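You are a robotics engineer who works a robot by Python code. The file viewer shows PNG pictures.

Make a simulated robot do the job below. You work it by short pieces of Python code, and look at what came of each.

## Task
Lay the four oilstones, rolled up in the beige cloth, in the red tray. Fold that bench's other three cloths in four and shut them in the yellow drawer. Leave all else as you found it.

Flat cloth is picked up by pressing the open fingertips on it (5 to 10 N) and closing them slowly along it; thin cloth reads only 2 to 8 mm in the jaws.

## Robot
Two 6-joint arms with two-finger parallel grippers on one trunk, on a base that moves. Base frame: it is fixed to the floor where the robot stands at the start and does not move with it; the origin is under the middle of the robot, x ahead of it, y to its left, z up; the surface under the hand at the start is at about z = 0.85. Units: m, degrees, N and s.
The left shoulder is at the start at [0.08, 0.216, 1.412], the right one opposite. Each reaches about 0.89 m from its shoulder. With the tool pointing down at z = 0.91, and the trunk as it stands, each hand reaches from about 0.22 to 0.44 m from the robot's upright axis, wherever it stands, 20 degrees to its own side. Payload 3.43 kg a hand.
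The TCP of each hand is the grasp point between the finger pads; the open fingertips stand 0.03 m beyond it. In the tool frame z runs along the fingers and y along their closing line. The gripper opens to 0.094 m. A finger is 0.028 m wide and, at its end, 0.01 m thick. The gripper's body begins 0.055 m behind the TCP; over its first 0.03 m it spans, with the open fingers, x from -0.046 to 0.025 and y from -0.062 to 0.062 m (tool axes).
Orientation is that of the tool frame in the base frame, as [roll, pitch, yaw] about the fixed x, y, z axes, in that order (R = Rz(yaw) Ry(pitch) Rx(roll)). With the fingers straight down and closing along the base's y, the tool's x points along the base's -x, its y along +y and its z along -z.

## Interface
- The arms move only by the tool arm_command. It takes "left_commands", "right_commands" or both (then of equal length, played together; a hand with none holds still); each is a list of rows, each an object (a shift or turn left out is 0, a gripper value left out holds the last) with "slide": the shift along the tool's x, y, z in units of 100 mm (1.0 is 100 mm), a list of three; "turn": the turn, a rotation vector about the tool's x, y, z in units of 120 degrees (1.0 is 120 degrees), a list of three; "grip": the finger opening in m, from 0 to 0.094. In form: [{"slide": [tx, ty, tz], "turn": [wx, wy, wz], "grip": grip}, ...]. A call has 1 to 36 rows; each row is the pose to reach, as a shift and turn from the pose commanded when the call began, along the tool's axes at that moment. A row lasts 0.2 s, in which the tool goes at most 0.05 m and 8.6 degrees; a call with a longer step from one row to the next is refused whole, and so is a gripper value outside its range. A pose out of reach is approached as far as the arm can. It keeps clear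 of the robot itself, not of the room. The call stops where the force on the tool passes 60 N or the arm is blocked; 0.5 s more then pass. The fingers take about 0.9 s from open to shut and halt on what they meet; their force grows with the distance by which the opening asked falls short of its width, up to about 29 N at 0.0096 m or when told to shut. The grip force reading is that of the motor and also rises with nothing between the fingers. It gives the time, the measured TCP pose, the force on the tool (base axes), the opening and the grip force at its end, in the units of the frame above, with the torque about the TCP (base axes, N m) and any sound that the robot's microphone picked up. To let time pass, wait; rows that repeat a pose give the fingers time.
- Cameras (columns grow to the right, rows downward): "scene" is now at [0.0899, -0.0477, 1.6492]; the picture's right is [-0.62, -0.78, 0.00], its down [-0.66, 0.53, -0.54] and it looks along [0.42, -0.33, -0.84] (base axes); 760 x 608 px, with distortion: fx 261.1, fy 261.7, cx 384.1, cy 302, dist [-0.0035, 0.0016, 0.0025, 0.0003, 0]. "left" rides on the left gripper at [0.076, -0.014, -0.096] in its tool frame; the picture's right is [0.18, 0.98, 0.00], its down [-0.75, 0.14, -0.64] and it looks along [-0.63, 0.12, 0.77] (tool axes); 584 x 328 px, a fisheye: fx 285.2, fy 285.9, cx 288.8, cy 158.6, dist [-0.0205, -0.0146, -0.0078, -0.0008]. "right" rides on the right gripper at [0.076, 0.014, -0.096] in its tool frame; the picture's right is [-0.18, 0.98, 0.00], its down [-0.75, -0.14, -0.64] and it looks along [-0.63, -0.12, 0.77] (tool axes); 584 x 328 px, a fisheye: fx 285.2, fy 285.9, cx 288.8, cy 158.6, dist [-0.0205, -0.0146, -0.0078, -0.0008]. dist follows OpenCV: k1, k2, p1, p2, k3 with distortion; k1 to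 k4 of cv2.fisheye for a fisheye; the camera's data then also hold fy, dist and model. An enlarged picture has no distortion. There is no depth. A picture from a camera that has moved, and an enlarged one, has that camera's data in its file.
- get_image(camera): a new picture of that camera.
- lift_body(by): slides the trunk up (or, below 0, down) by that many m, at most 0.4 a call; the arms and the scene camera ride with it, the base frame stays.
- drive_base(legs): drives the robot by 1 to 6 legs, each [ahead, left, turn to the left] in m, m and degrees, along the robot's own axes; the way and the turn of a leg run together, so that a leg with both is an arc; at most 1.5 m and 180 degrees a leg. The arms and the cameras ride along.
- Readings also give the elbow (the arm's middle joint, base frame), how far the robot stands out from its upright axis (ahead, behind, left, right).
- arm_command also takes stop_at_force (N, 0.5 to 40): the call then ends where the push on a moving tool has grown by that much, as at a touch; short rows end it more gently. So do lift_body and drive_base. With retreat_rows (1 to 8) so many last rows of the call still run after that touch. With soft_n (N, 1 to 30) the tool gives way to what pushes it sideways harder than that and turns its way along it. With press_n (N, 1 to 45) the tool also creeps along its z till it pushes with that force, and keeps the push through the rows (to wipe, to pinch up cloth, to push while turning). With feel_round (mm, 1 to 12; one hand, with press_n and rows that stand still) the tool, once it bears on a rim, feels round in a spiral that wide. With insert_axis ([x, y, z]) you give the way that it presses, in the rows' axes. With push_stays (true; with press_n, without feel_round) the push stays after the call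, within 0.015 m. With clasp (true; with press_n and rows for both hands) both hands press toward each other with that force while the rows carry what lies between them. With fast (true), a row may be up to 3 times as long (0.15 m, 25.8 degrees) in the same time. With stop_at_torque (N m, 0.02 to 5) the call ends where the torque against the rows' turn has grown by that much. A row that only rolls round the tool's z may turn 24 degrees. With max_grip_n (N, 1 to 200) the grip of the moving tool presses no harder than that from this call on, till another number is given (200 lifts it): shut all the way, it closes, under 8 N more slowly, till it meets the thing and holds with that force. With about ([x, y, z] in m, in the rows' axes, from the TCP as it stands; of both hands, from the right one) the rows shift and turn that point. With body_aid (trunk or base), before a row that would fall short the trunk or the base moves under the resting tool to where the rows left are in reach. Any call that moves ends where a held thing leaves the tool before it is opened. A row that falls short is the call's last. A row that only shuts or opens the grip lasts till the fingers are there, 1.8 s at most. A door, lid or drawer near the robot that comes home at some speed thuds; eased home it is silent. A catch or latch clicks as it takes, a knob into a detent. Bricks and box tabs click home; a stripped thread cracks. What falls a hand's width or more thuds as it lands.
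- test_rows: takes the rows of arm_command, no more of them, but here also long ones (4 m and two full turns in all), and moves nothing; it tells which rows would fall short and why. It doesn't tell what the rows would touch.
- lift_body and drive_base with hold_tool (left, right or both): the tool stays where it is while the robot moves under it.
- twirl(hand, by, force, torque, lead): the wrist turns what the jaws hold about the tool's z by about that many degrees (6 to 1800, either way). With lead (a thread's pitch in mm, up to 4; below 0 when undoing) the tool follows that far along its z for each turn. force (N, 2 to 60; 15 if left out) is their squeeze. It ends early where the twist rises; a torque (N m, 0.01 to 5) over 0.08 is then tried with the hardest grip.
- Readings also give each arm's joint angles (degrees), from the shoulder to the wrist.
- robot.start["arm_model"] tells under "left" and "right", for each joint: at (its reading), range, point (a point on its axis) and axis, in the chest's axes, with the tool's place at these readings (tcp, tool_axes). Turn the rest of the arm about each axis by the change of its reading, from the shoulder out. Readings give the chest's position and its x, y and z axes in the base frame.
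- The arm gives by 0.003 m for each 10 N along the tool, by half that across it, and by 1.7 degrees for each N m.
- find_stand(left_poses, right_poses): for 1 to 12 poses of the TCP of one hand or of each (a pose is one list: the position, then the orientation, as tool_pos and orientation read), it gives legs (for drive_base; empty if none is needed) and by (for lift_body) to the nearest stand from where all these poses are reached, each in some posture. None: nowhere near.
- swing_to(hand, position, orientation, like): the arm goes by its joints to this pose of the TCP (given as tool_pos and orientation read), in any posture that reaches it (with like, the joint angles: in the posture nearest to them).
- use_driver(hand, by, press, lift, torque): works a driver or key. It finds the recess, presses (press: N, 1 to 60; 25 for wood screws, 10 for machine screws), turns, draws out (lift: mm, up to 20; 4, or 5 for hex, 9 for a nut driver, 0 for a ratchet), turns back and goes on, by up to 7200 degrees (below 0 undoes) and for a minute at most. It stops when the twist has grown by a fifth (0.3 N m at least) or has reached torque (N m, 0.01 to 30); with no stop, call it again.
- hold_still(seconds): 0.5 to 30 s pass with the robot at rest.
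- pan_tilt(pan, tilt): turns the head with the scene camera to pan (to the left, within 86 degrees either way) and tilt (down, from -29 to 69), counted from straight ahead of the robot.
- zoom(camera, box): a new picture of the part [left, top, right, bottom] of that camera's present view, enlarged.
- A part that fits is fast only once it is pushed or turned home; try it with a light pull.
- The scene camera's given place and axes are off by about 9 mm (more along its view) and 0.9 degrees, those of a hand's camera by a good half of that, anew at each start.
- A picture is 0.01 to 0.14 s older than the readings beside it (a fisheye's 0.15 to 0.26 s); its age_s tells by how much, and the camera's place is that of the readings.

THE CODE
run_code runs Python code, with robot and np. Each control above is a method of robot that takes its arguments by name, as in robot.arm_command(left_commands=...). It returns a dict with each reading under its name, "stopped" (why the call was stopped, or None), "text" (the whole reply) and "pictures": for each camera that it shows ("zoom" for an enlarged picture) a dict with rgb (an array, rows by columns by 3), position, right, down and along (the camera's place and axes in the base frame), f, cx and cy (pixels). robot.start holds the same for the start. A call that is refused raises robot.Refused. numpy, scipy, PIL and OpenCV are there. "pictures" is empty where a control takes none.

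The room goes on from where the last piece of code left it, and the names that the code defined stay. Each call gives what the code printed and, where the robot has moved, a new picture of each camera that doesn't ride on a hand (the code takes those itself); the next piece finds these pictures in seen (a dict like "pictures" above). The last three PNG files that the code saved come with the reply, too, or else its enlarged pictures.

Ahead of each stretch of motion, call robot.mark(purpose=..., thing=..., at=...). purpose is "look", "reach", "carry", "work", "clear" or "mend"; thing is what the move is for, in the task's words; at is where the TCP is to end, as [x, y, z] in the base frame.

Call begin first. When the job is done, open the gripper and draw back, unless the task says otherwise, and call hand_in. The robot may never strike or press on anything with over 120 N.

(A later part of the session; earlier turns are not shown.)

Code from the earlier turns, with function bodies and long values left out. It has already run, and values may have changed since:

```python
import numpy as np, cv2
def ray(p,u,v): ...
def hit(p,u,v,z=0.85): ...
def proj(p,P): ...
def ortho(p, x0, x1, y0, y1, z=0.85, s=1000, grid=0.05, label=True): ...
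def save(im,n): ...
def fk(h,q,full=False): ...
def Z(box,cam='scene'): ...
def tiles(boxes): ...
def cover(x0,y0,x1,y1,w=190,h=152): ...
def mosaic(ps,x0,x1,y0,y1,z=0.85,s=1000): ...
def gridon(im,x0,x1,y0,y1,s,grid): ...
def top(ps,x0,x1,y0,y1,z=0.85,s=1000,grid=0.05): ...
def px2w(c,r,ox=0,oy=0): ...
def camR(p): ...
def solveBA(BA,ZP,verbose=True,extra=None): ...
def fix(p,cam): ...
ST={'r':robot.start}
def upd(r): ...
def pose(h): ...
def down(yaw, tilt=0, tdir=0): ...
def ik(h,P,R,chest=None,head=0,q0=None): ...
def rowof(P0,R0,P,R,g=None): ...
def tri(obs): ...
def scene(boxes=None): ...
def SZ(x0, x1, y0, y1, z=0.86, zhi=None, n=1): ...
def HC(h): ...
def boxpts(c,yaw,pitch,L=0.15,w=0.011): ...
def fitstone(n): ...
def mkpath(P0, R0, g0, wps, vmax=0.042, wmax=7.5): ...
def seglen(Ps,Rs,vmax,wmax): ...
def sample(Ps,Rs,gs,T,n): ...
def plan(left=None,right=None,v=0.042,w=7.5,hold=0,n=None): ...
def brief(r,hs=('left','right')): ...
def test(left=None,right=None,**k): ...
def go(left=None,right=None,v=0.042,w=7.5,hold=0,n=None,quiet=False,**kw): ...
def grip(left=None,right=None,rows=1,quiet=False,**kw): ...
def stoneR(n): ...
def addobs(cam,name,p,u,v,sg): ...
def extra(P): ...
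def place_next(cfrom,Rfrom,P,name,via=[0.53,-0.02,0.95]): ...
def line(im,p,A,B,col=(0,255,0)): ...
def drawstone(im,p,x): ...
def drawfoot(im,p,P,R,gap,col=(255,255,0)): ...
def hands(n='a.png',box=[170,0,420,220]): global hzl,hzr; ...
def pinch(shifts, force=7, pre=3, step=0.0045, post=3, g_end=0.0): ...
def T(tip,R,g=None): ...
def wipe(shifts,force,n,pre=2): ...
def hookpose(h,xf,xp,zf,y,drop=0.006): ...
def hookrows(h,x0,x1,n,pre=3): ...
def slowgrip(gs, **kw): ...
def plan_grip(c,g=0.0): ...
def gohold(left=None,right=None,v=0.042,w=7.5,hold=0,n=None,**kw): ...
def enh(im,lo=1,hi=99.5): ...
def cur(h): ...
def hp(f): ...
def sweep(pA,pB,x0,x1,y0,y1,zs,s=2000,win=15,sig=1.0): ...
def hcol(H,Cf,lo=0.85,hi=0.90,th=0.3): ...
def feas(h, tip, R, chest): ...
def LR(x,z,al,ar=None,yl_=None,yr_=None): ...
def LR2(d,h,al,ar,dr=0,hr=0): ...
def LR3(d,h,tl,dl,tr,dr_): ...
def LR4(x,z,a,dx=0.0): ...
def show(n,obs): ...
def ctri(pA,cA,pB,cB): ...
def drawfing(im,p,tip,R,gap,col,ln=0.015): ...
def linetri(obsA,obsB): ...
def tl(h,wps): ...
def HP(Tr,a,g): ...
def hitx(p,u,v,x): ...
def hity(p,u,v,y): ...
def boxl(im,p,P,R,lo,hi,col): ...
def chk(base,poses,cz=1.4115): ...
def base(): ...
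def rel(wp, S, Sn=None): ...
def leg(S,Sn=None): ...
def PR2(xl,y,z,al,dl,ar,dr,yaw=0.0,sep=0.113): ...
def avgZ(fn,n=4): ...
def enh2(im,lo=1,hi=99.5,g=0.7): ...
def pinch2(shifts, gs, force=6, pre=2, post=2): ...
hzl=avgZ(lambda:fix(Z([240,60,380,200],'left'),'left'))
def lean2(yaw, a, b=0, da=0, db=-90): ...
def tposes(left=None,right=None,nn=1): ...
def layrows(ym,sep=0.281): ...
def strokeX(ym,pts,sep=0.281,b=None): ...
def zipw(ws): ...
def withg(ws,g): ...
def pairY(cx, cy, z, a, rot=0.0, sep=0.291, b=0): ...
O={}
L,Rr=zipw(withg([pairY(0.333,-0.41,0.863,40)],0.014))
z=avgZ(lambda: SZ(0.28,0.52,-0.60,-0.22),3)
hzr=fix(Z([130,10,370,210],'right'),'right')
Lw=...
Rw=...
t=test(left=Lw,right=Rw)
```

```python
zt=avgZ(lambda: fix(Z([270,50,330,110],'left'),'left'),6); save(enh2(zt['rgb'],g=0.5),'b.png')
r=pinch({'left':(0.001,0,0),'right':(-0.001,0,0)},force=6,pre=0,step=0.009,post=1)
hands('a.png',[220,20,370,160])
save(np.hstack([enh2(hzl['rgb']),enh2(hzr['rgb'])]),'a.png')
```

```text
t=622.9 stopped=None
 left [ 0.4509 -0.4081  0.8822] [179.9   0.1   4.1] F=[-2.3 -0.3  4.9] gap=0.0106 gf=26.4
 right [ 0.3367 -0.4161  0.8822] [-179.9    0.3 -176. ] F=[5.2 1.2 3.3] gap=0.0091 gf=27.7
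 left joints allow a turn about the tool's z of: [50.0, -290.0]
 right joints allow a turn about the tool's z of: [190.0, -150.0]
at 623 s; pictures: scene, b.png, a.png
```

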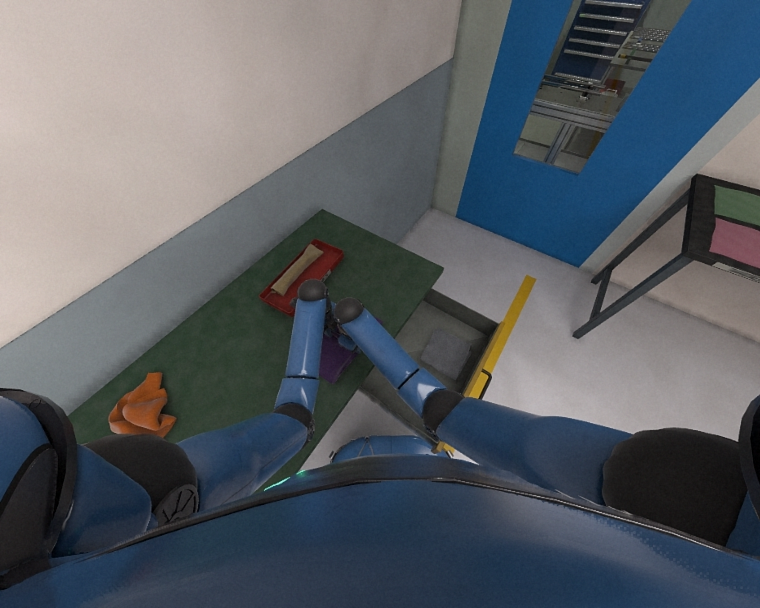

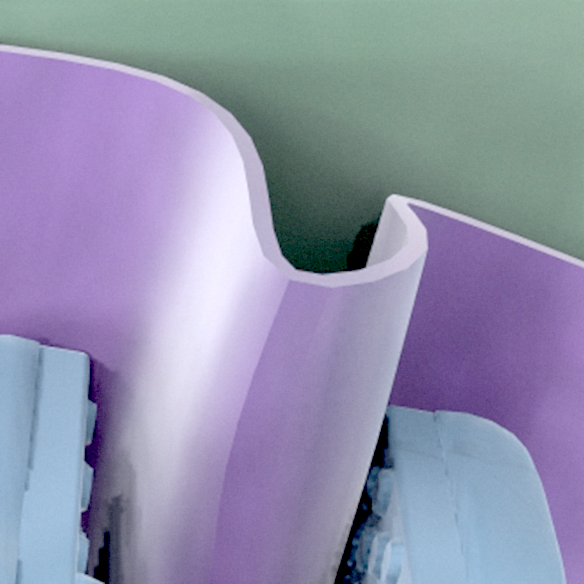

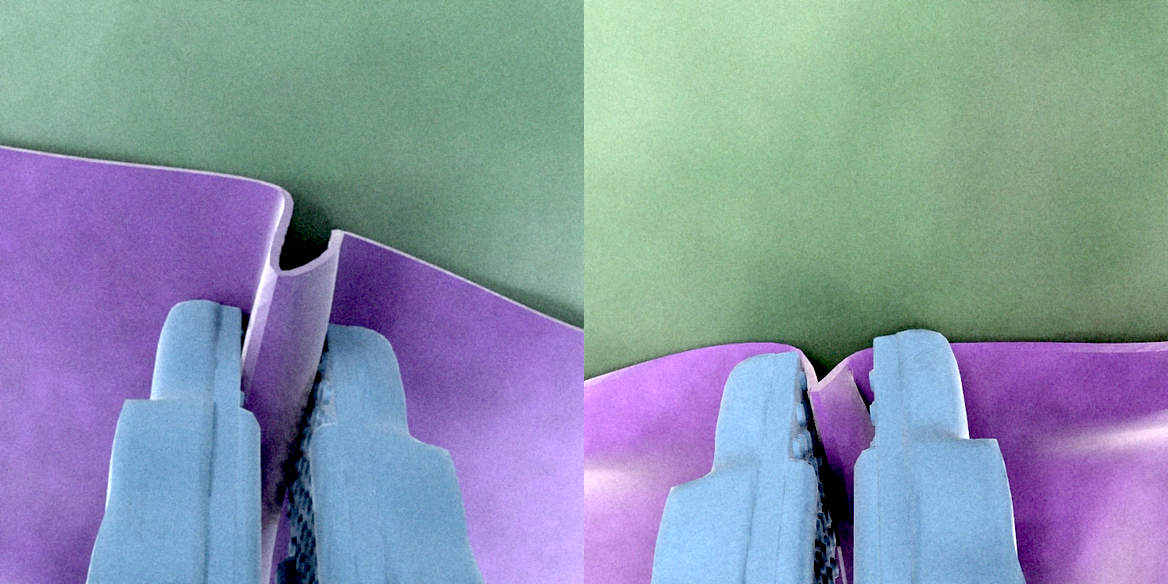

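```python
sep=0.1125
robot.mark(purpose='work',thing='purple cloth, second fold',at=[0.45,-0.408,0.925])
L,Rr=zipw([PR2(0.450,-0.409,0.895,4,-90,4,-75,yaw=3,sep=sep)]); t=test(left=L,right=Rr,v=0.02)
r=gohold(left=L,right=Rr,v=0.02)
hands('a.png',[150,0,440,220]); save(np.hstack([enh2(hzl['rgb']),enh2(hzr['rgb'])]),'a.png')
```

```text
4 rows: every row is in reach
t=624.2 stopped=None
 left [ 0.4509 -0.4074  0.9232] [176.2   0.5   2.8] F=[-0.7  0.9  0.3] gap=0.0106 gf=26.5
 right [ 0.3359 -0.4137  0.9212] [-176.2    0.6 -177. ] F=[3.8 1.4 0.3] gap=0.0061 gf=19.7
 left joints allow a turn about the tool's z of: [50.0, -290.0]
 right joints allow a turn about the tool's z of: [180.0, -150.0]
at 624 s; pictures: scene, a.png
```

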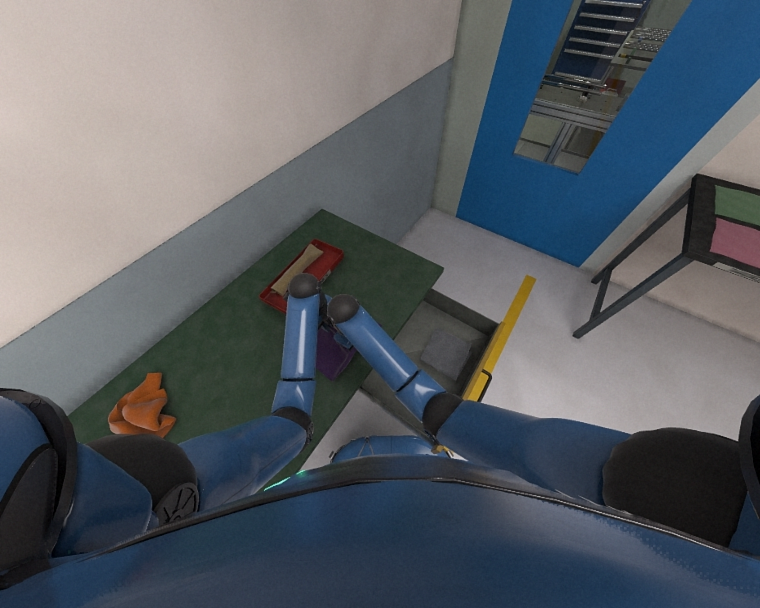

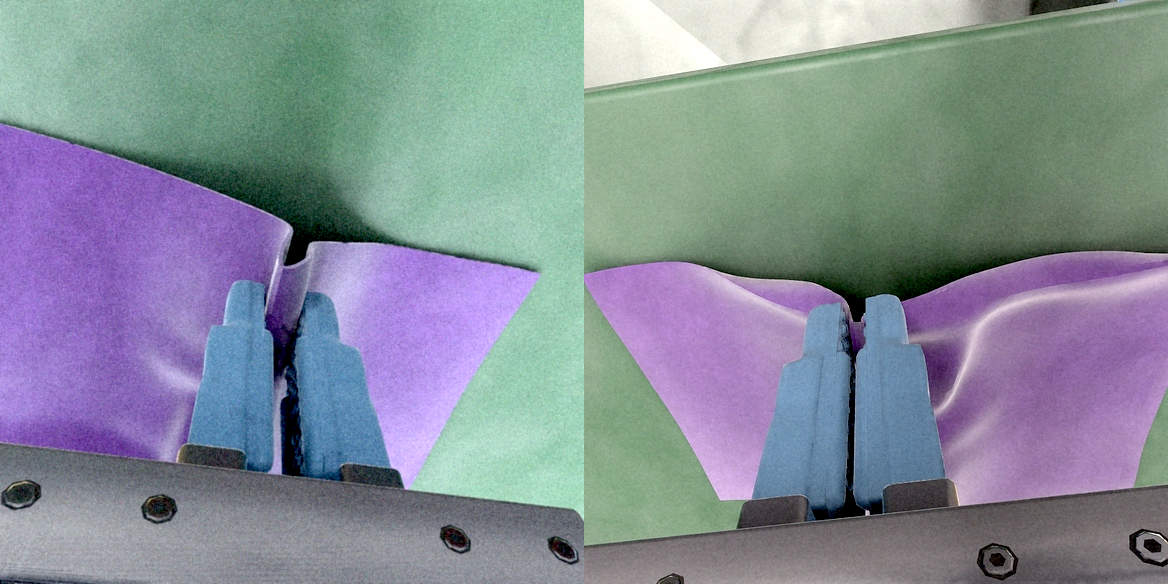

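```python
sep=0.1115
L,Rr=zipw([PR2(0.445,-0.421,0.945,13,-88,14,-55,yaw=2,sep=sep)]); t=test(left=L,right=Rr,v=0.022)
r=gohold(left=L,right=Rr,v=0.022)
hands('a.png',[150,0,440,220]); save(np.hstack([enh2(hzl['rgb']),enh2(hzr['rgb'])]),'a.png')
zt=avgZ(lambda: fix(Z([240,20,340,120],'left'),'left'),4); save(enh2(zt['rgb'],g=0.5),'b.png')
```

```text
4 rows: every row is in reach
t=625.5 stopped=None
 left [ 0.4451 -0.4132  0.9744] [167.2  -0.5   2.2] F=[-0.5  0.8 -1.2] gap=0.0110 gf=26.1
 right [ 0.3292 -0.4183  0.9734] [-168.     7.3 -177.1] F=[ 1.2  0.4 -0.8] gap=0.0061 gf=19.6
 left joints allow a turn about the tool's z of: [50.0, -290.0]
 right joints allow a turn about the tool's z of: [180.0, -150.0]
at 626 s; pictures: scene, a.png, b.png
```

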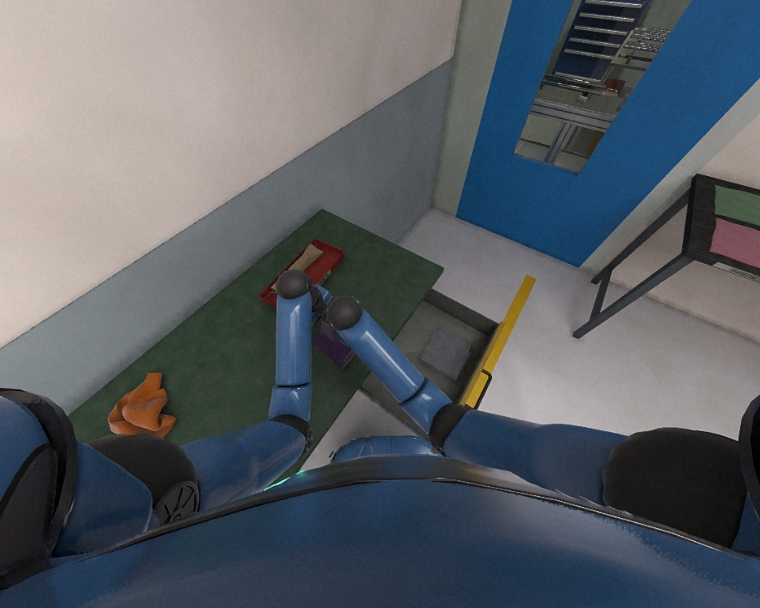

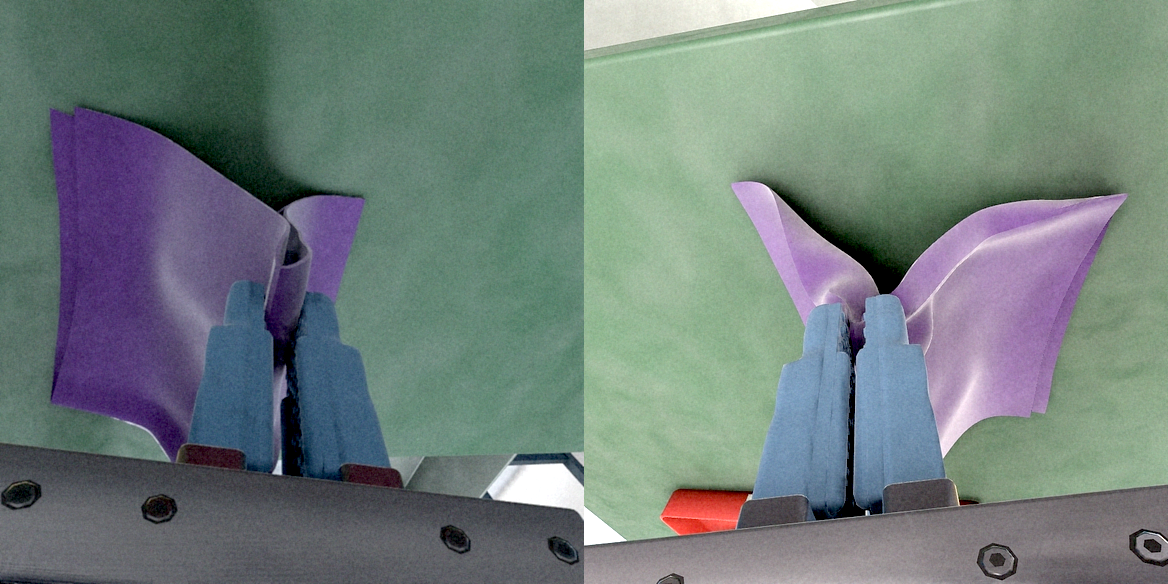

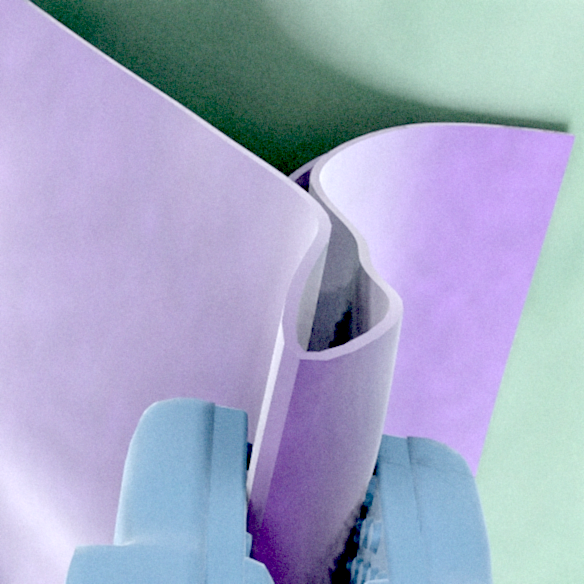

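```python
L,Rr=zipw([PR2(0.428,-0.455,1.005,22,-86,25,-45,yaw=0,sep=sep)]); t=test(left=L,right=Rr,v=0.025)
r=gohold(left=L,right=Rr,v=0.025)
hands('a.png',[150,0,440,220]); save(np.hstack([enh2(hzl['rgb']),enh2(hzr['rgb'])]),'a.png')
z=SZ(0.26,0.48,-0.56,-0.36,zhi=1.02); save(enh2(z['rgb']),'b.png')
```

```text
4 rows: every row is in reach
t=626.9 stopped=None
 left [ 0.4271 -0.4428  1.033 ] [158.2  -2.    0.4] F=[ 0.2  3.7 -1. ] gap=0.0110 gf=26.7
 right [ 0.3081 -0.4458  1.0324] [-161.6   17.5 -177. ] F=[ 2.4  0.6 -0.1] gap=0.0061 gf=19.2
 left joints allow a turn about the tool's z of: [50.0, -290.0]
 right joints allow a turn about the tool's z of: [190.0, -150.0]
at 630 s; pictures: scene, a.png, b.png
```

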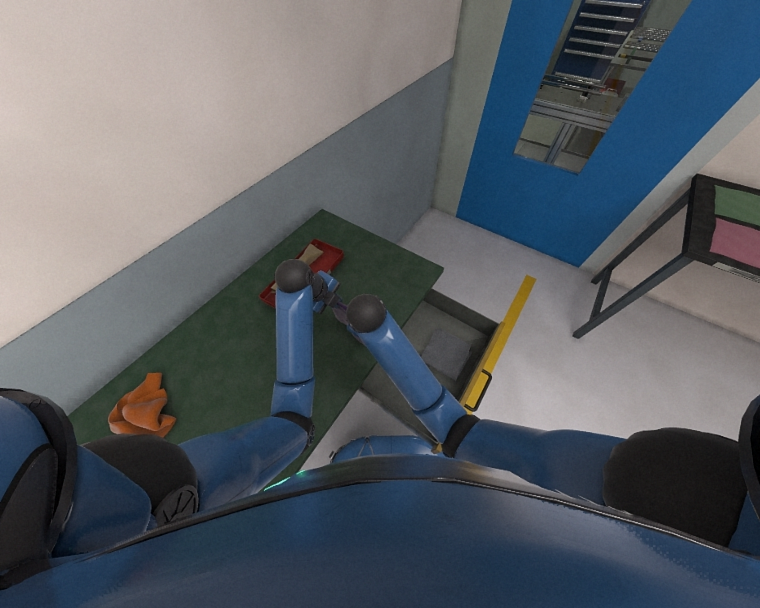

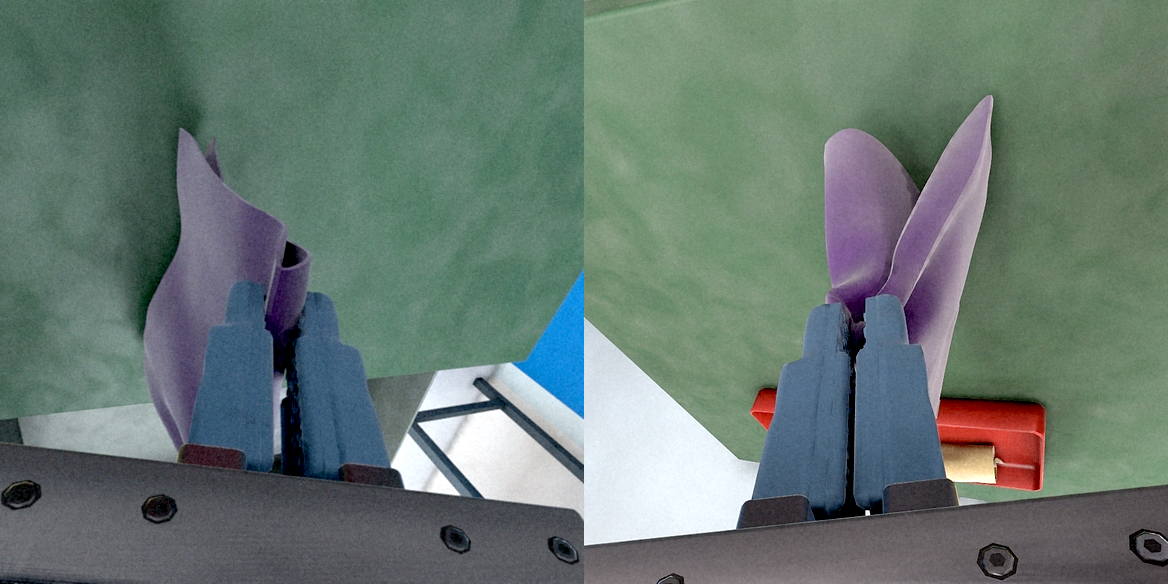

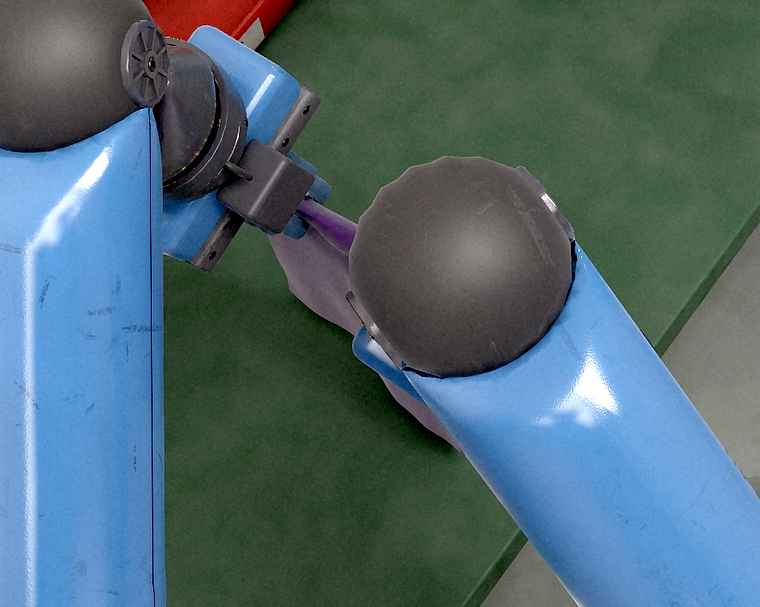

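```python
car=[PR2(0.33,-0.53,1.008,26,-88,27,-55,sep=sep),PR2(0.22,-0.61,1.005,30,-90,30,-72,sep=sep),PR2(0.162,-0.675,0.945,36,-90,36,-86,sep=sep),PR2(0.152,-0.70,0.872,42,-90,42,-90,sep=sep)]
L,Rr=zipw(car); t=test(left=L,right=Rr,v=0.035)
if 'short' not in t['text']:
    robot.mark(purpose='carry',thing='purple cloth to the yellow drawer',at=[0.152,-0.68,0.894])
    r=gohold(left=L,right=Rr,v=0.035)
    hands('a.png',[110,0,470,240]); save(np.hstack([enh2(hzl['rgb']),enh2(hzr['rgb'])]),'a.png')
    z=SZ(-0.03,0.26,-0.80,-0.5,z=0.71,zhi=0.9); save(enh2(z['rgb']),'b.png')
```

```text
14 rows: every row is in reach
t=633.0 stopped=None
 left [ 0.1525 -0.68    0.8929] [138.1  -0.2   0.1] F=[-0.2  3.2 -0.9] gap=0.0106 gf=25.7
 right [ 0.0401 -0.6795  0.8945] [-138.    -0.1 -179.8] F=[ 2.6 -0.8 -0.1] gap=0.0061 gf=19.5
 left joints allow a turn about the tool's z of: [90.0, -250.0]
 right joints allow a turn about the tool's z of: [150.0, -120.0]
at 633 s; pictures: scene, a.png, b.png
```

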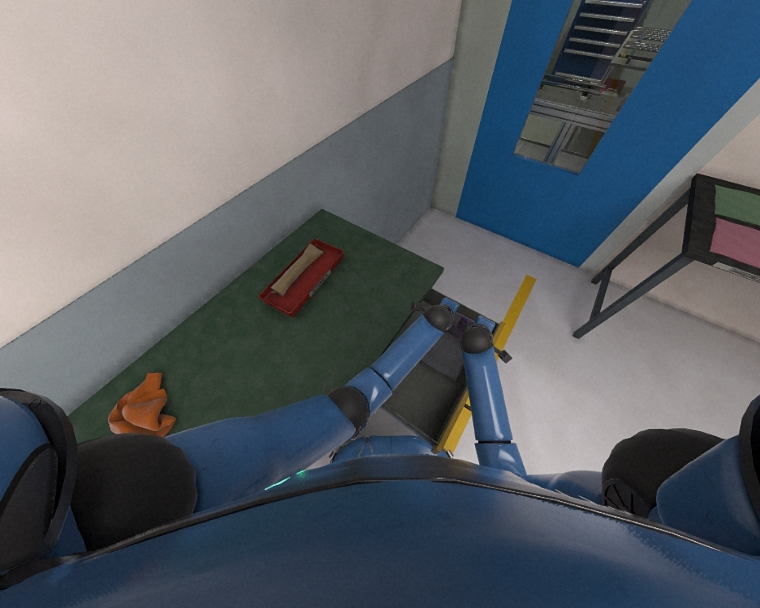

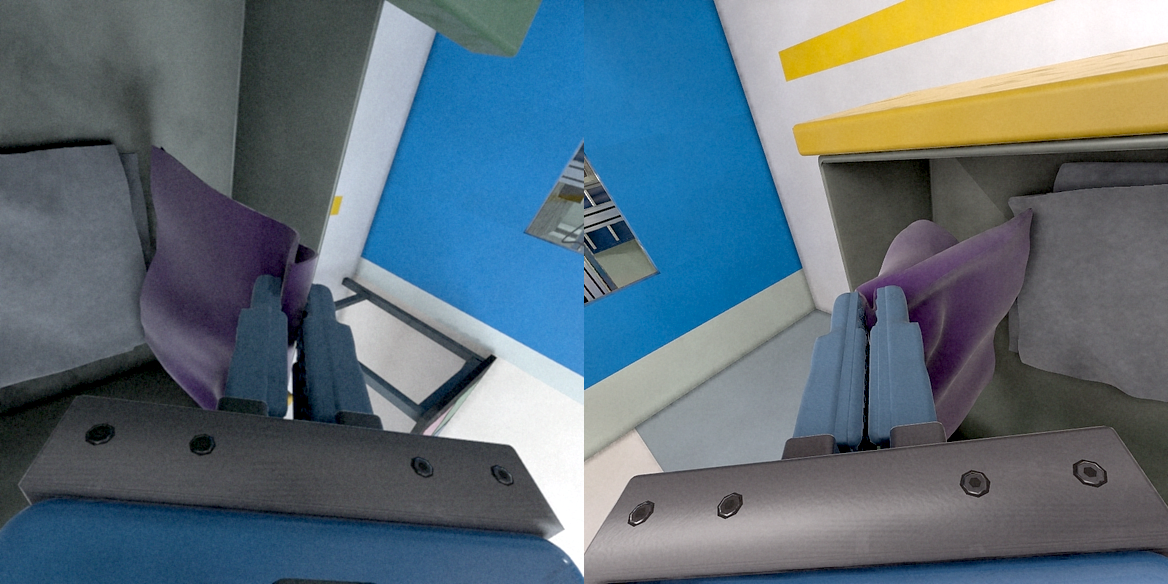

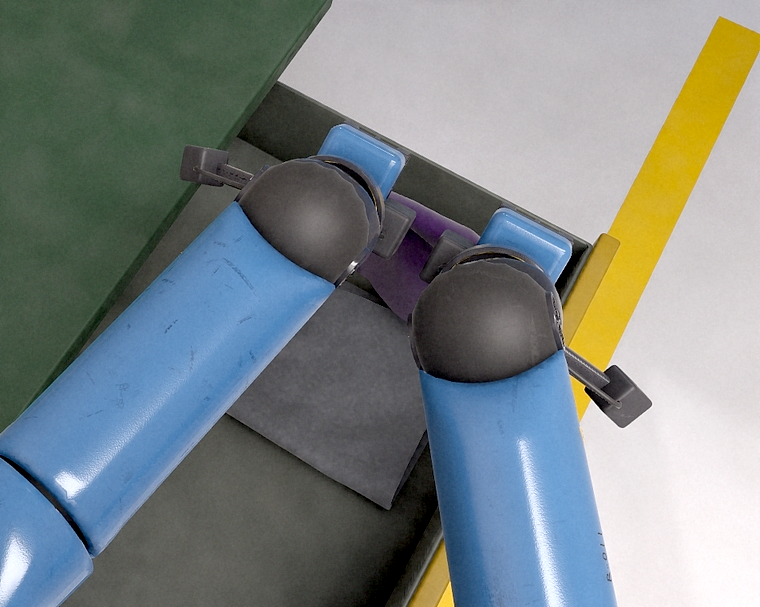

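```python
stk=[PR2(0.151,y,z,a,-90,a,-90,sep=sep) for y,z,a in [(-0.688,0.852,42),(-0.657,0.836,40),(-0.625,0.810,35),(-0.586,0.770,30),(-0.560,0.741,28),(-0.547,0.730,29)]]
L,Rr=zipw(stk); t=test(left=L,right=Rr,v=0.02,w=5)
if 'short' not in t['text']:
    robot.mark(purpose='carry',thing='purple cloth, lay in the yellow drawer',at=[0.151,-0.532,0.756])
    r=gohold(left=L,right=Rr,v=0.02,w=5)
    zl=avgZ(lambda: fix(Z([250,30,450,200],'left'),'left'),4); save(enh2(zl['rgb']),'a.png')
    zw=avgZ(lambda: SZ(0.0,0.19,-0.74,-0.53,z=0.712),4); zw['rgb']=enh2(zw['rgb']); save(top(zw,-0.02,0.20,-0.74,-0.52,z=0.718,s=3500),'b.png')
```

```text
12 rows: every row is in reach
t=636.2 stopped=None
 left [ 0.1517 -0.5327  0.7557] [151.   -0.3   0.2] F=[ 2.6  2.  -0.3] gap=0.0103 gf=25.8
 right [ 0.039  -0.5327  0.7564] [-151.1    0.   180. ] F=[ 2.5 -0.4 -0.1] gap=0.0061 gf=19.0
 left joints allow a turn about the tool's z of: [90.0, -170.0]
 right joints allow a turn about the tool's z of: [150.0, -140.0]
at 636 s; pictures: scene, a.png, b.png
```

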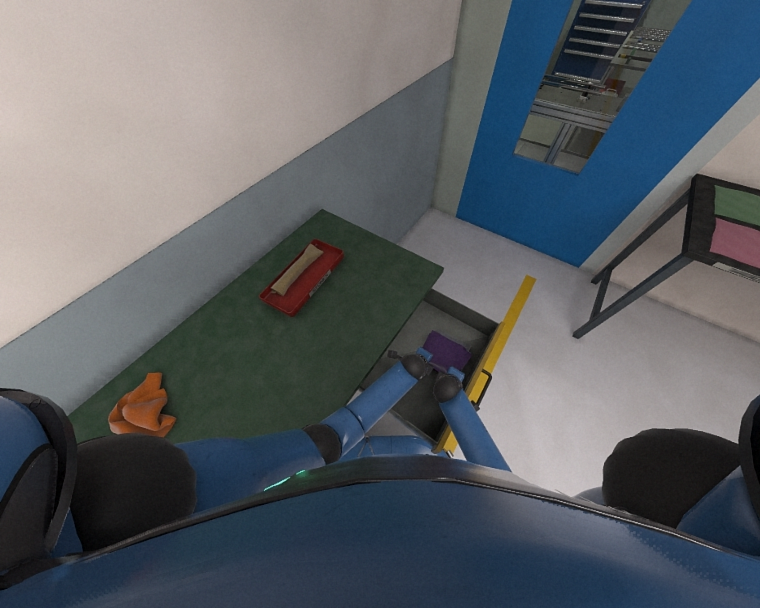

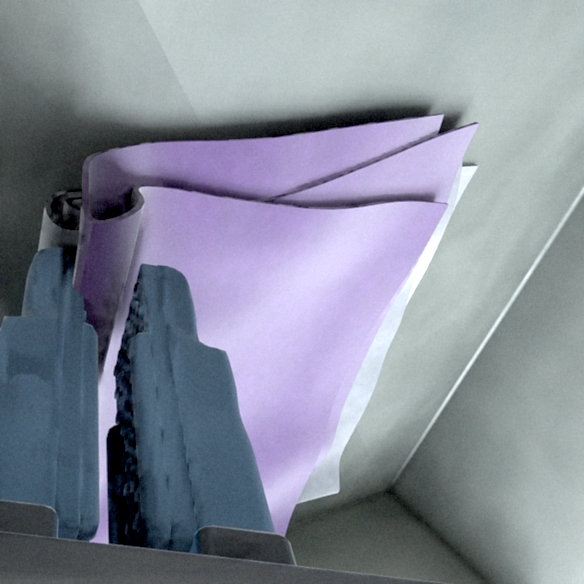

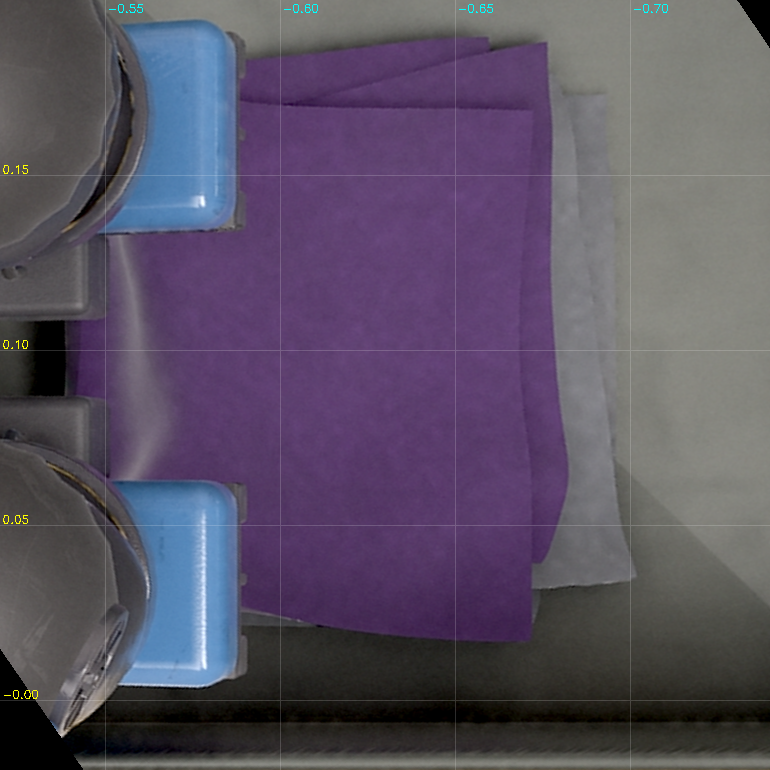

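```python
robot.mark(purpose='clear',thing='purple cloth',at=[0.153,-0.475,0.87])
L,Rr=zipw(withg([PR2(0.151,-0.544,0.732,29,-90,29,-90,sep=sep)],0.024))
r=go(left=L,right=Rr,n=2,hold=1)
out=withg([PR2(0.151,-0.522,0.739,28,-90,28,-90,sep=sep+0.002),PR2(0.152,-0.50,0.772,23,-90,23,-90,sep=sep+0.004),PR2(0.156,-0.48,0.84,17,-90,15,-80,sep=sep+0.008)],0.028)
L,Rr=zipw(out); t=test(left=L,right=Rr,v=0.025)
if 'short' not in t['text']:
    r=go(left=L,right=Rr,v=0.025)
    zl=avgZ(lambda: fix(Z([270,80,440,230],'left'),'left'),3); zr=avgZ(lambda: fix(Z([140,70,310,220],'right'),'right'),3); save(np.hstack([enh2(zl['rgb']),enh2(zr['rgb'])]),'a.png')
    zw=avgZ(lambda: SZ(0.0,0.19,-0.74,-0.50,z=0.712),3); zw['rgb']=enh2(zw['rgb']); save(top(zw,-0.02,0.21,-0.73,-0.50,z=0.718,s=3300),'b.png')
```

```text
t=636.9 stopped=None
 left [ 0.1522 -0.5297  0.7576] [151.1  -0.3   0.2] F=[ 2.3  1.3 -1.2] gap=0.0243 gf=0.1
 right [ 0.0392 -0.5295  0.7587] [-151.1    0.  -179.9] F=[ 1.3 -0.2  0.6] gap=0.0239 gf=0.1
 left joints allow a turn about the tool's z of: [90.0, -170.0]
 right joints allow a turn about the tool's z of: [150.0, -140.0]
7 rows: every row is in reach
t=638.8 stopped=None
 left [ 0.1563 -0.4708  0.8683] [162.8  -0.1  -0.3] F=[ 0.6  2.5 -2.7] gap=0.0285 gf=0.0
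 right [ 0.0347 -0.4718  0.8685] [-165.     2.5 -179.6] F=[1.  0.6 0.5] gap=0.0281 gf=0.1
 left joints allow a turn about the tool's z of: [90.0, -250.0]
 right joints allow a turn about the tool's z of: [200.0, -130.0]
at 639 s; pictures: scene, a.png, b.png
```

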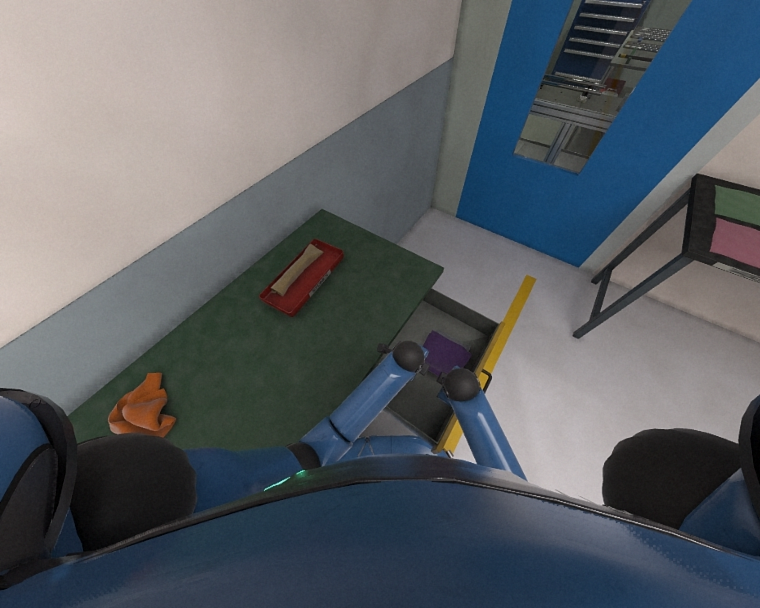

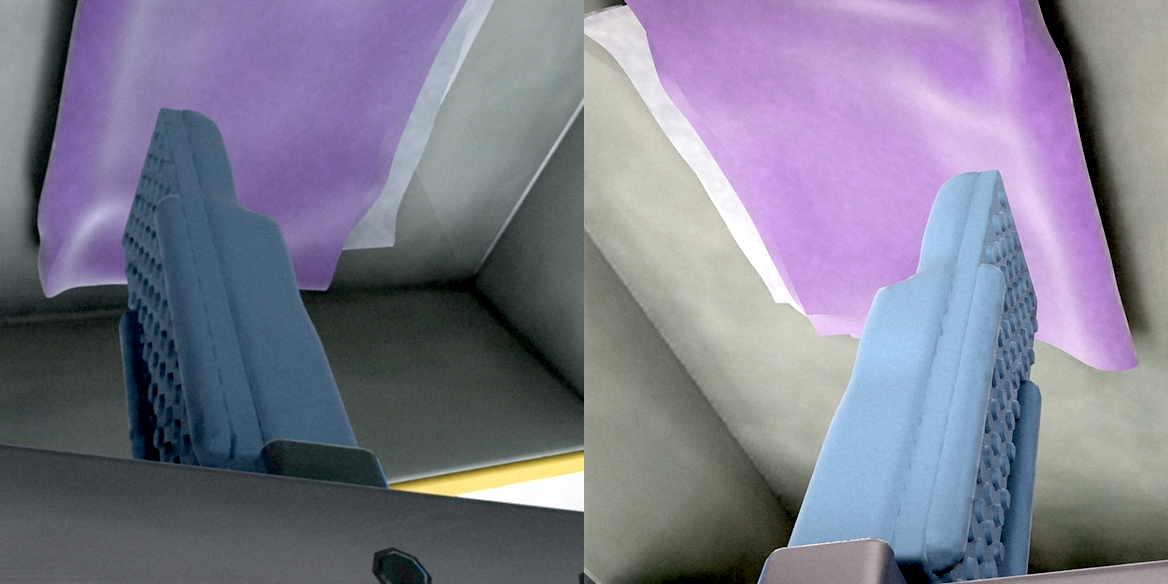

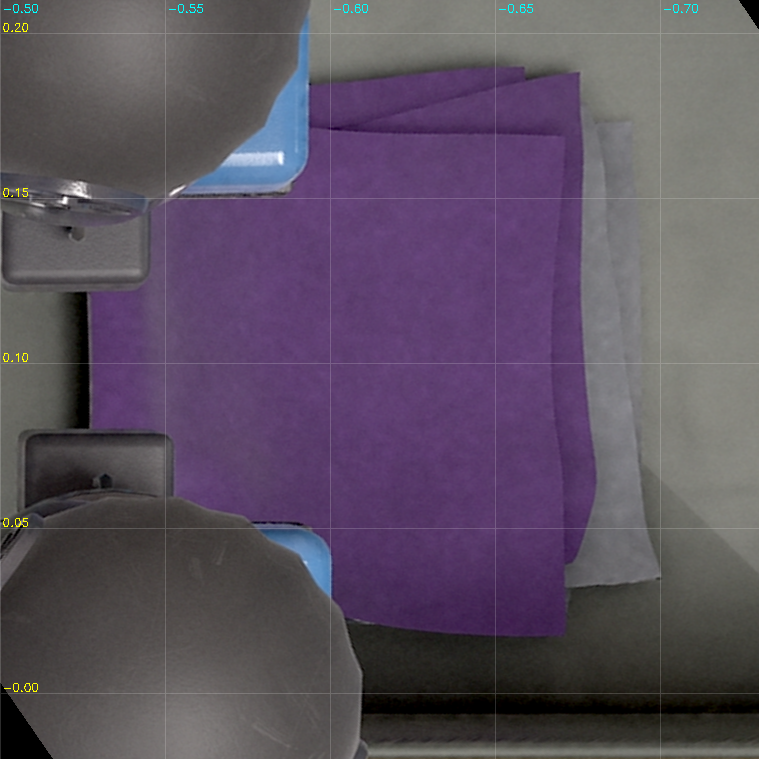

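```python
O['s2']=avgZ(lambda: SZ(0.60,0.85,-0.02,0.19,zhi=0.9),4)
save(enh2(O['s3']['rgb'],g=0.9),'a.png'); save(enh2(O['s2']['rgb'],g=0.9),'b.png'); save(np.hstack([enh2(O['l3']['rgb'],g=0.9),enh2(O['r3']['rgb'],g=0.9)]),'c.png')
for k,v in O.items(): print(k,np.round(v['position'],3),round(v['f']))
```

```text
s3 [ 0.11  -0.043  1.649] 2642
l3 [0.383 0.272 1.123] 1092
r3 [ 0.417 -0.173  1.119] 1219
s2 [ 0.068 -0.203  1.649] 1279
at 639 s; pictures: a.png, b.png, c.png
```

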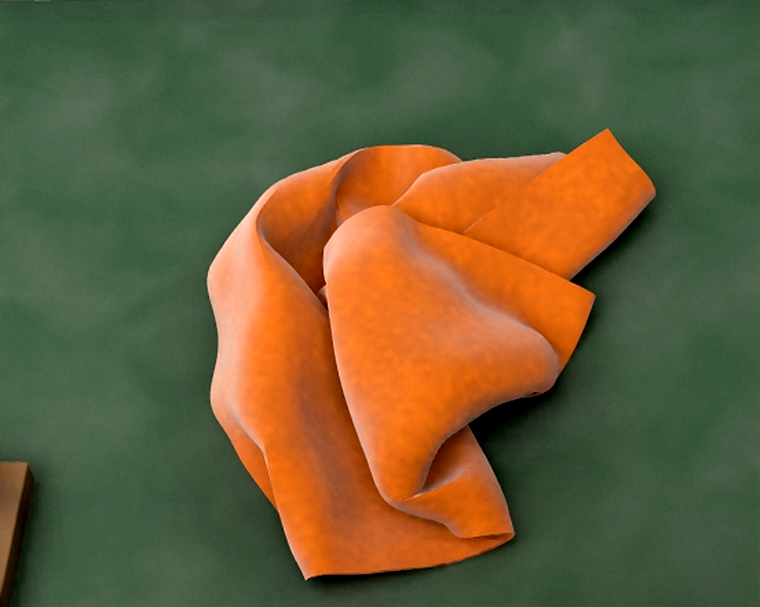

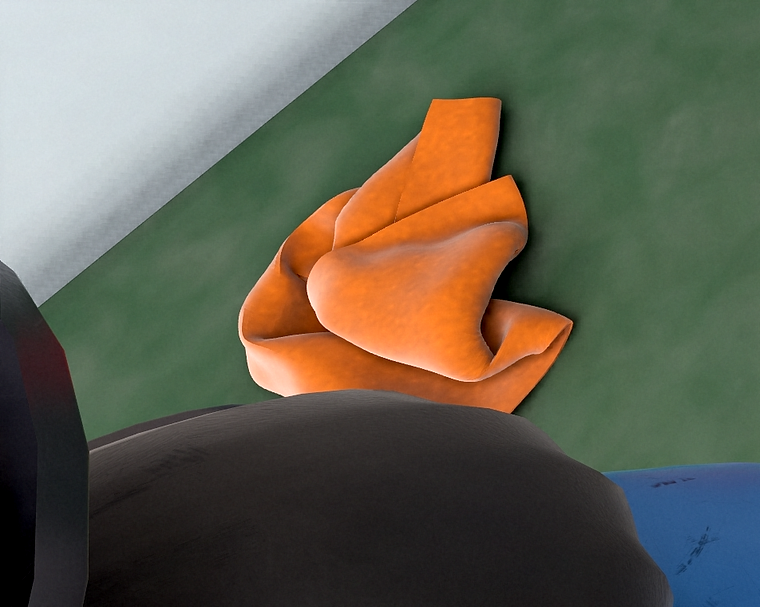

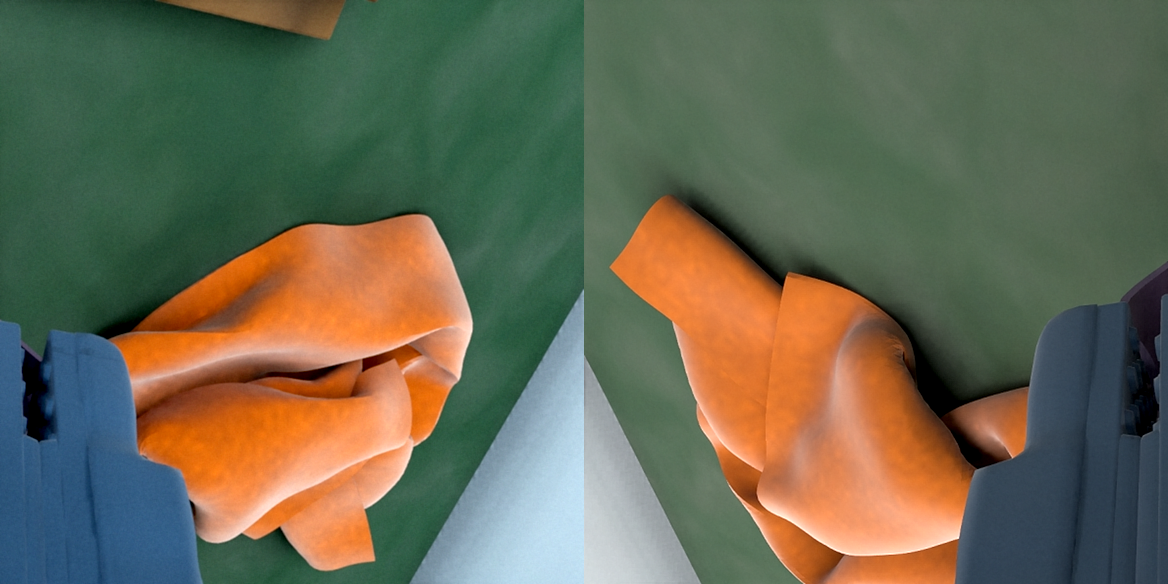

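```python
s3,s2,l3,r3=O['s3'],O['s2'],O['l3'],O['r3']
A=show('A',[(s3,609,129),(s2,433,99),(l3,374,561),(r3,611-584,267)])
F=show('fold end',[(s3,655,192),(s2,501,98),(l3,322,570),(r3,665-584,196)])
P2=show('P2',[(s3,595,295),(s2,510,175),(l3,246,537),(r3,789-584,273)])
P4=show('P4',[(s3,513,535),(s2,573,322)])
print('edge pts',[np.round(hit(s3,u,v,0.858),4) for u,v in ((567,153),(520,187),(465,232))],[np.round(hit(r3,u-584,v,0.858),4) for u,v in ((672,320),)])
zz=avgZ(lambda: SZ(0.765,0.845,-0.01,0.085,z=0.855,zhi=0.865),6); save(enh2(zz['rgb'],g=0.9),'a.png')
```

```text
A [0.8063 0.0141 0.8803] [1.8, 3.7, 0.1, 4.5]
fold end [ 0.7931 -0.0037  0.8596] [3.6, 3.2, 10.6, 7.4]
P2 [0.743  0.0193 0.8556] [1.4, 4.2, 4.9, 4.7]
P4 [0.6317 0.046  0.8589] [1.0, 0.5]
edge pts [array([0.8135, 0.0316, 0.858 ]), array([0.7963, 0.0496, 0.858 ]), array([0.7739, 0.0701, 0.858 ])] [array([0.8199, 0.0499, 0.858 ])]
at 639 s; pictures: a.png
```

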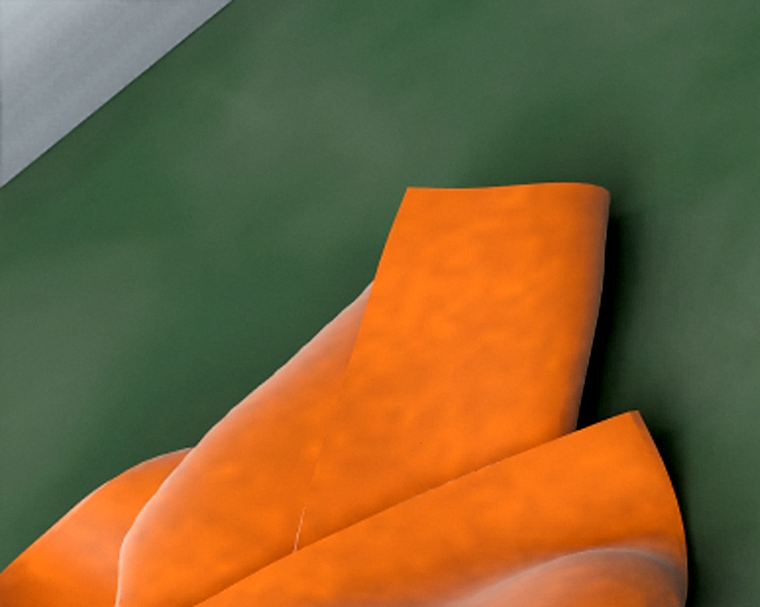

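```python
def u8(p): q=dict(p); q['rgb']=np.clip(p['rgb'],0,255).astype(np.uint8); return q
f=linetri((s3,(609,129),(530,178)),(r3,(611-584,267),(672-584,320)))
g=linetri((zz,(408,188),(345,370)),(l3,(374,561),(357,480)))
for y in (0.014,0.025,0.035,0.045,0.06): print(np.round(f(y),4),np.round(g(y),4))
zs=np.arange(0.848,0.915,0.002)
H,Cf,C=sweep(u8(s3),u8(s2),0.60,0.85,-0.02,0.19,zs,s=3000,win=13,sig=1.5)
save(np.hstack([gridon(hcol(H,Cf,0.85,0.91,0.5),0.60,0.85,-0.02,0.19,3000,0.05),top(u8(s3),0.60,0.85,-0.02,0.19,z=0.87,s=3000)]),'a.png')
```

```text
[0.8048 0.014  0.8808] [0.8029 0.014  0.8844]
[0.7985 0.025  0.878 ] [0.7946 0.025  0.8828]
[0.7928 0.035  0.8755] [0.787  0.035  0.8814]
[0.787 0.045 0.873] [0.7794 0.045  0.8799]
[0.7785 0.06   0.8692] [0.7681 0.06   0.8778]
Traceback (most recent call last):
  File "code244", line 7, in <module>
    H,Cf,C=sweep(u8(s3),u8(s2),0.60,0.85,-0.02,0.19,zs,s=3000,win=13,sig=1.5)
           ~~~~~^^^^^^^^^^^^^^^^^^^^^^^^^^^^^^^^^^^^^^^^^^^^^^^^^^^^^^^^^^^^^
  File "code90", line 5, in sweep
    a=mosaic(pA,x0,x1,y0,y1,z,s).astype(np.float32).mean(2); b=mosaic(pB,x0,x1,y0,y1,z,s).astype(np.float32).mean(2)
      ~~~~~~^^^^^^^^^^^^^^^^^^^^
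  File "code7", line 8, in mosaic
    uv=proj(p,P).astype(np.float32); h,w=p['rgb'].shape[:2]
       ~~~~^^^^^
  File "code2", line 25, in proj
    P=np.atleast_2d(np.array(P,float))-np.array(p['position'])
                                                ~^^^^^^^^^^^^
TypeError: string indices must be integers, not 'str'
at 639 s; pictures: none, as the robot has not moved
```

```python
H,Cf,C=sweep([u8(s3)],[u8(s2)],0.60,0.85,-0.02,0.19,zs,s=3000,win=13,sig=1.5)
save(np.hstack([gridon(hcol(H,Cf,0.85,0.91,0.5),0.60,0.85,-0.02,0.19,3000,0.05),top(u8(s3),0.60,0.85,-0.02,0.19,z=0.87,s=3000)]),'a.png')
print(ST['r']['left_joint angles'])
b=base()
for a in (15,20,25,30): chk(b,[('left',T((0.800,0.018,0.868),down(128,a,-52),0.03))])
```

```text
[-45.7, 0.3, 0.0, 99.1, -3.1, -82.4, -79.9]
left [0.795 0.024 0.897] [ 67.  34.   0.  56.  14. -83. -66.] 0.0 [ 0.453 -0.005  1.133]
left [0.794 0.026 0.896] [ 69.  33.   0.  57.  18. -82. -68.] 0.0 [0.443 0.001 1.127]
left [0.792 0.028 0.895] [ 71.  31.   0.  58.  23. -81. -71.] 0.0 [0.435 0.006 1.121]
left [0.791 0.03  0.894] [ 73.  30.   0.  58.  29. -79. -74.] 0.0 [0.427 0.011 1.117]
at 639 s; pictures: a.png
```

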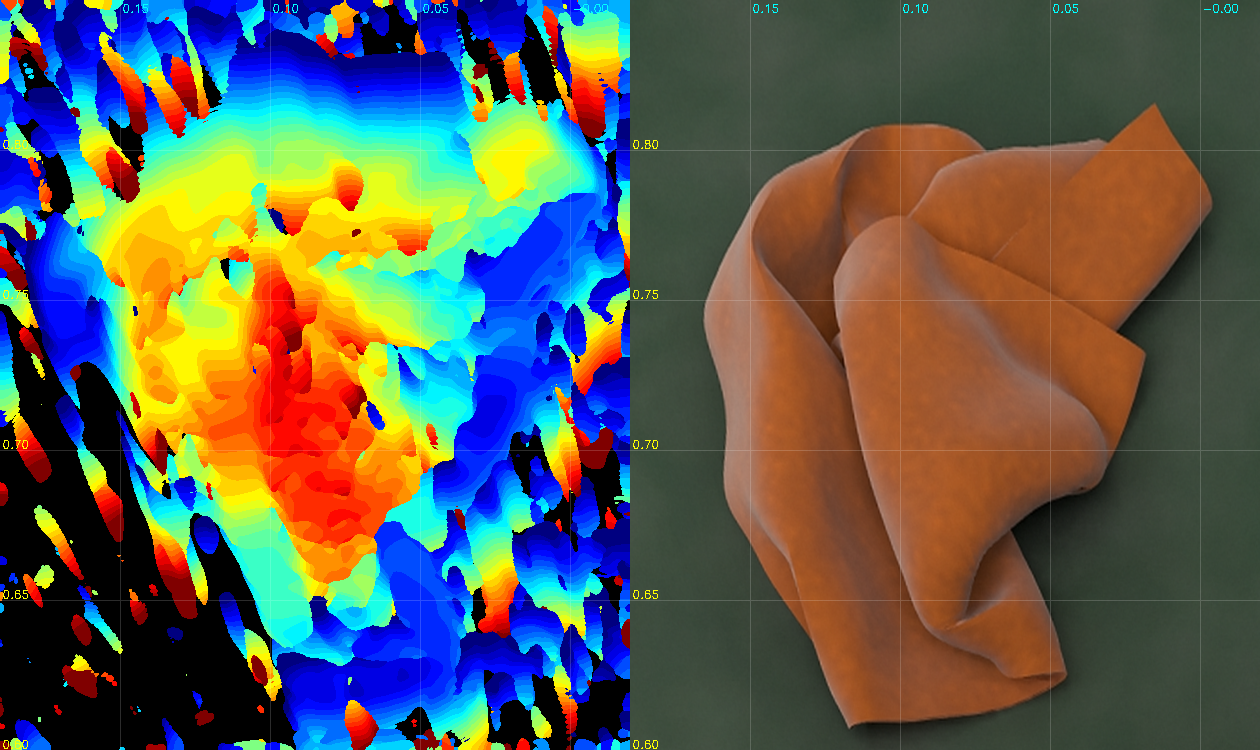

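```python
A=np.array([0.805,0.014,0.882]); es=np.array([np.cos(np.radians(127)),np.sin(np.radians(127)),0]); en=np.array([np.cos(np.radians(37)),np.sin(np.radians(37)),0])
RA=down(127,15,-53)
def AP(s,n,z,g): p=A+s*es+n*en; return T((p[0],p[1],z),RA,g)
Lw=[T((0.19,-0.465,0.90),down(5,13,-85),0.03),T((0.36,-0.36,0.93),down(30,10,-65),0.03),T((0.62,-0.15,0.945),down(85,14,-45),0.032),AP(-0.006,-0.008,0.925,0.032),AP(0.001,-0.004,0.897,0.032)]
Rw=[T((0.06,-0.478,0.885),down(184,13,-70),0.03),T((0.15,-0.48,0.915),down(195,10,-50),0.03),T((0.24,-0.48,0.93),down(205,12,-30),0.03)]
t=test(left=Lw,right=Rw)
if 'short' not in t['text']:
    robot.mark(purpose='reach',thing='orange cloth, its free corner',at=[0.797,0.018,0.90])
    r=go(left=Lw,right=Rw)
    hl=HC('left'); zl=avgZ(lambda: fix(Z([200,10,400,200],'left'),'left'),3)
    save(cv2.resize(hl['rgb'],None,fx=2,fy=2,interpolation=cv2.INTER_CUBIC),'a.png'); save(enh2(zl['rgb'],g=0.9),'b.png')
```

```text
24 rows: every row is in reach
t=644.1 stopped=None
 left [0.7986 0.0176 0.9227] [-179.6   15.2  126.8] F=[0.1 1.5 0.2] gap=0.0315 gf=0.1
 right [ 0.2351 -0.4763  0.9588] [-170.1    6.5 -154.6] F=[ 0.8  0.6 -0.5] gap=0.0281 gf=0.0
 left joints allow a turn about the tool's z of: [100.0, -230.0]
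 right joints allow a turn about the tool's z of: [220.0, -120.0]
at 644 s; pictures: scene, a.png, b.png
```

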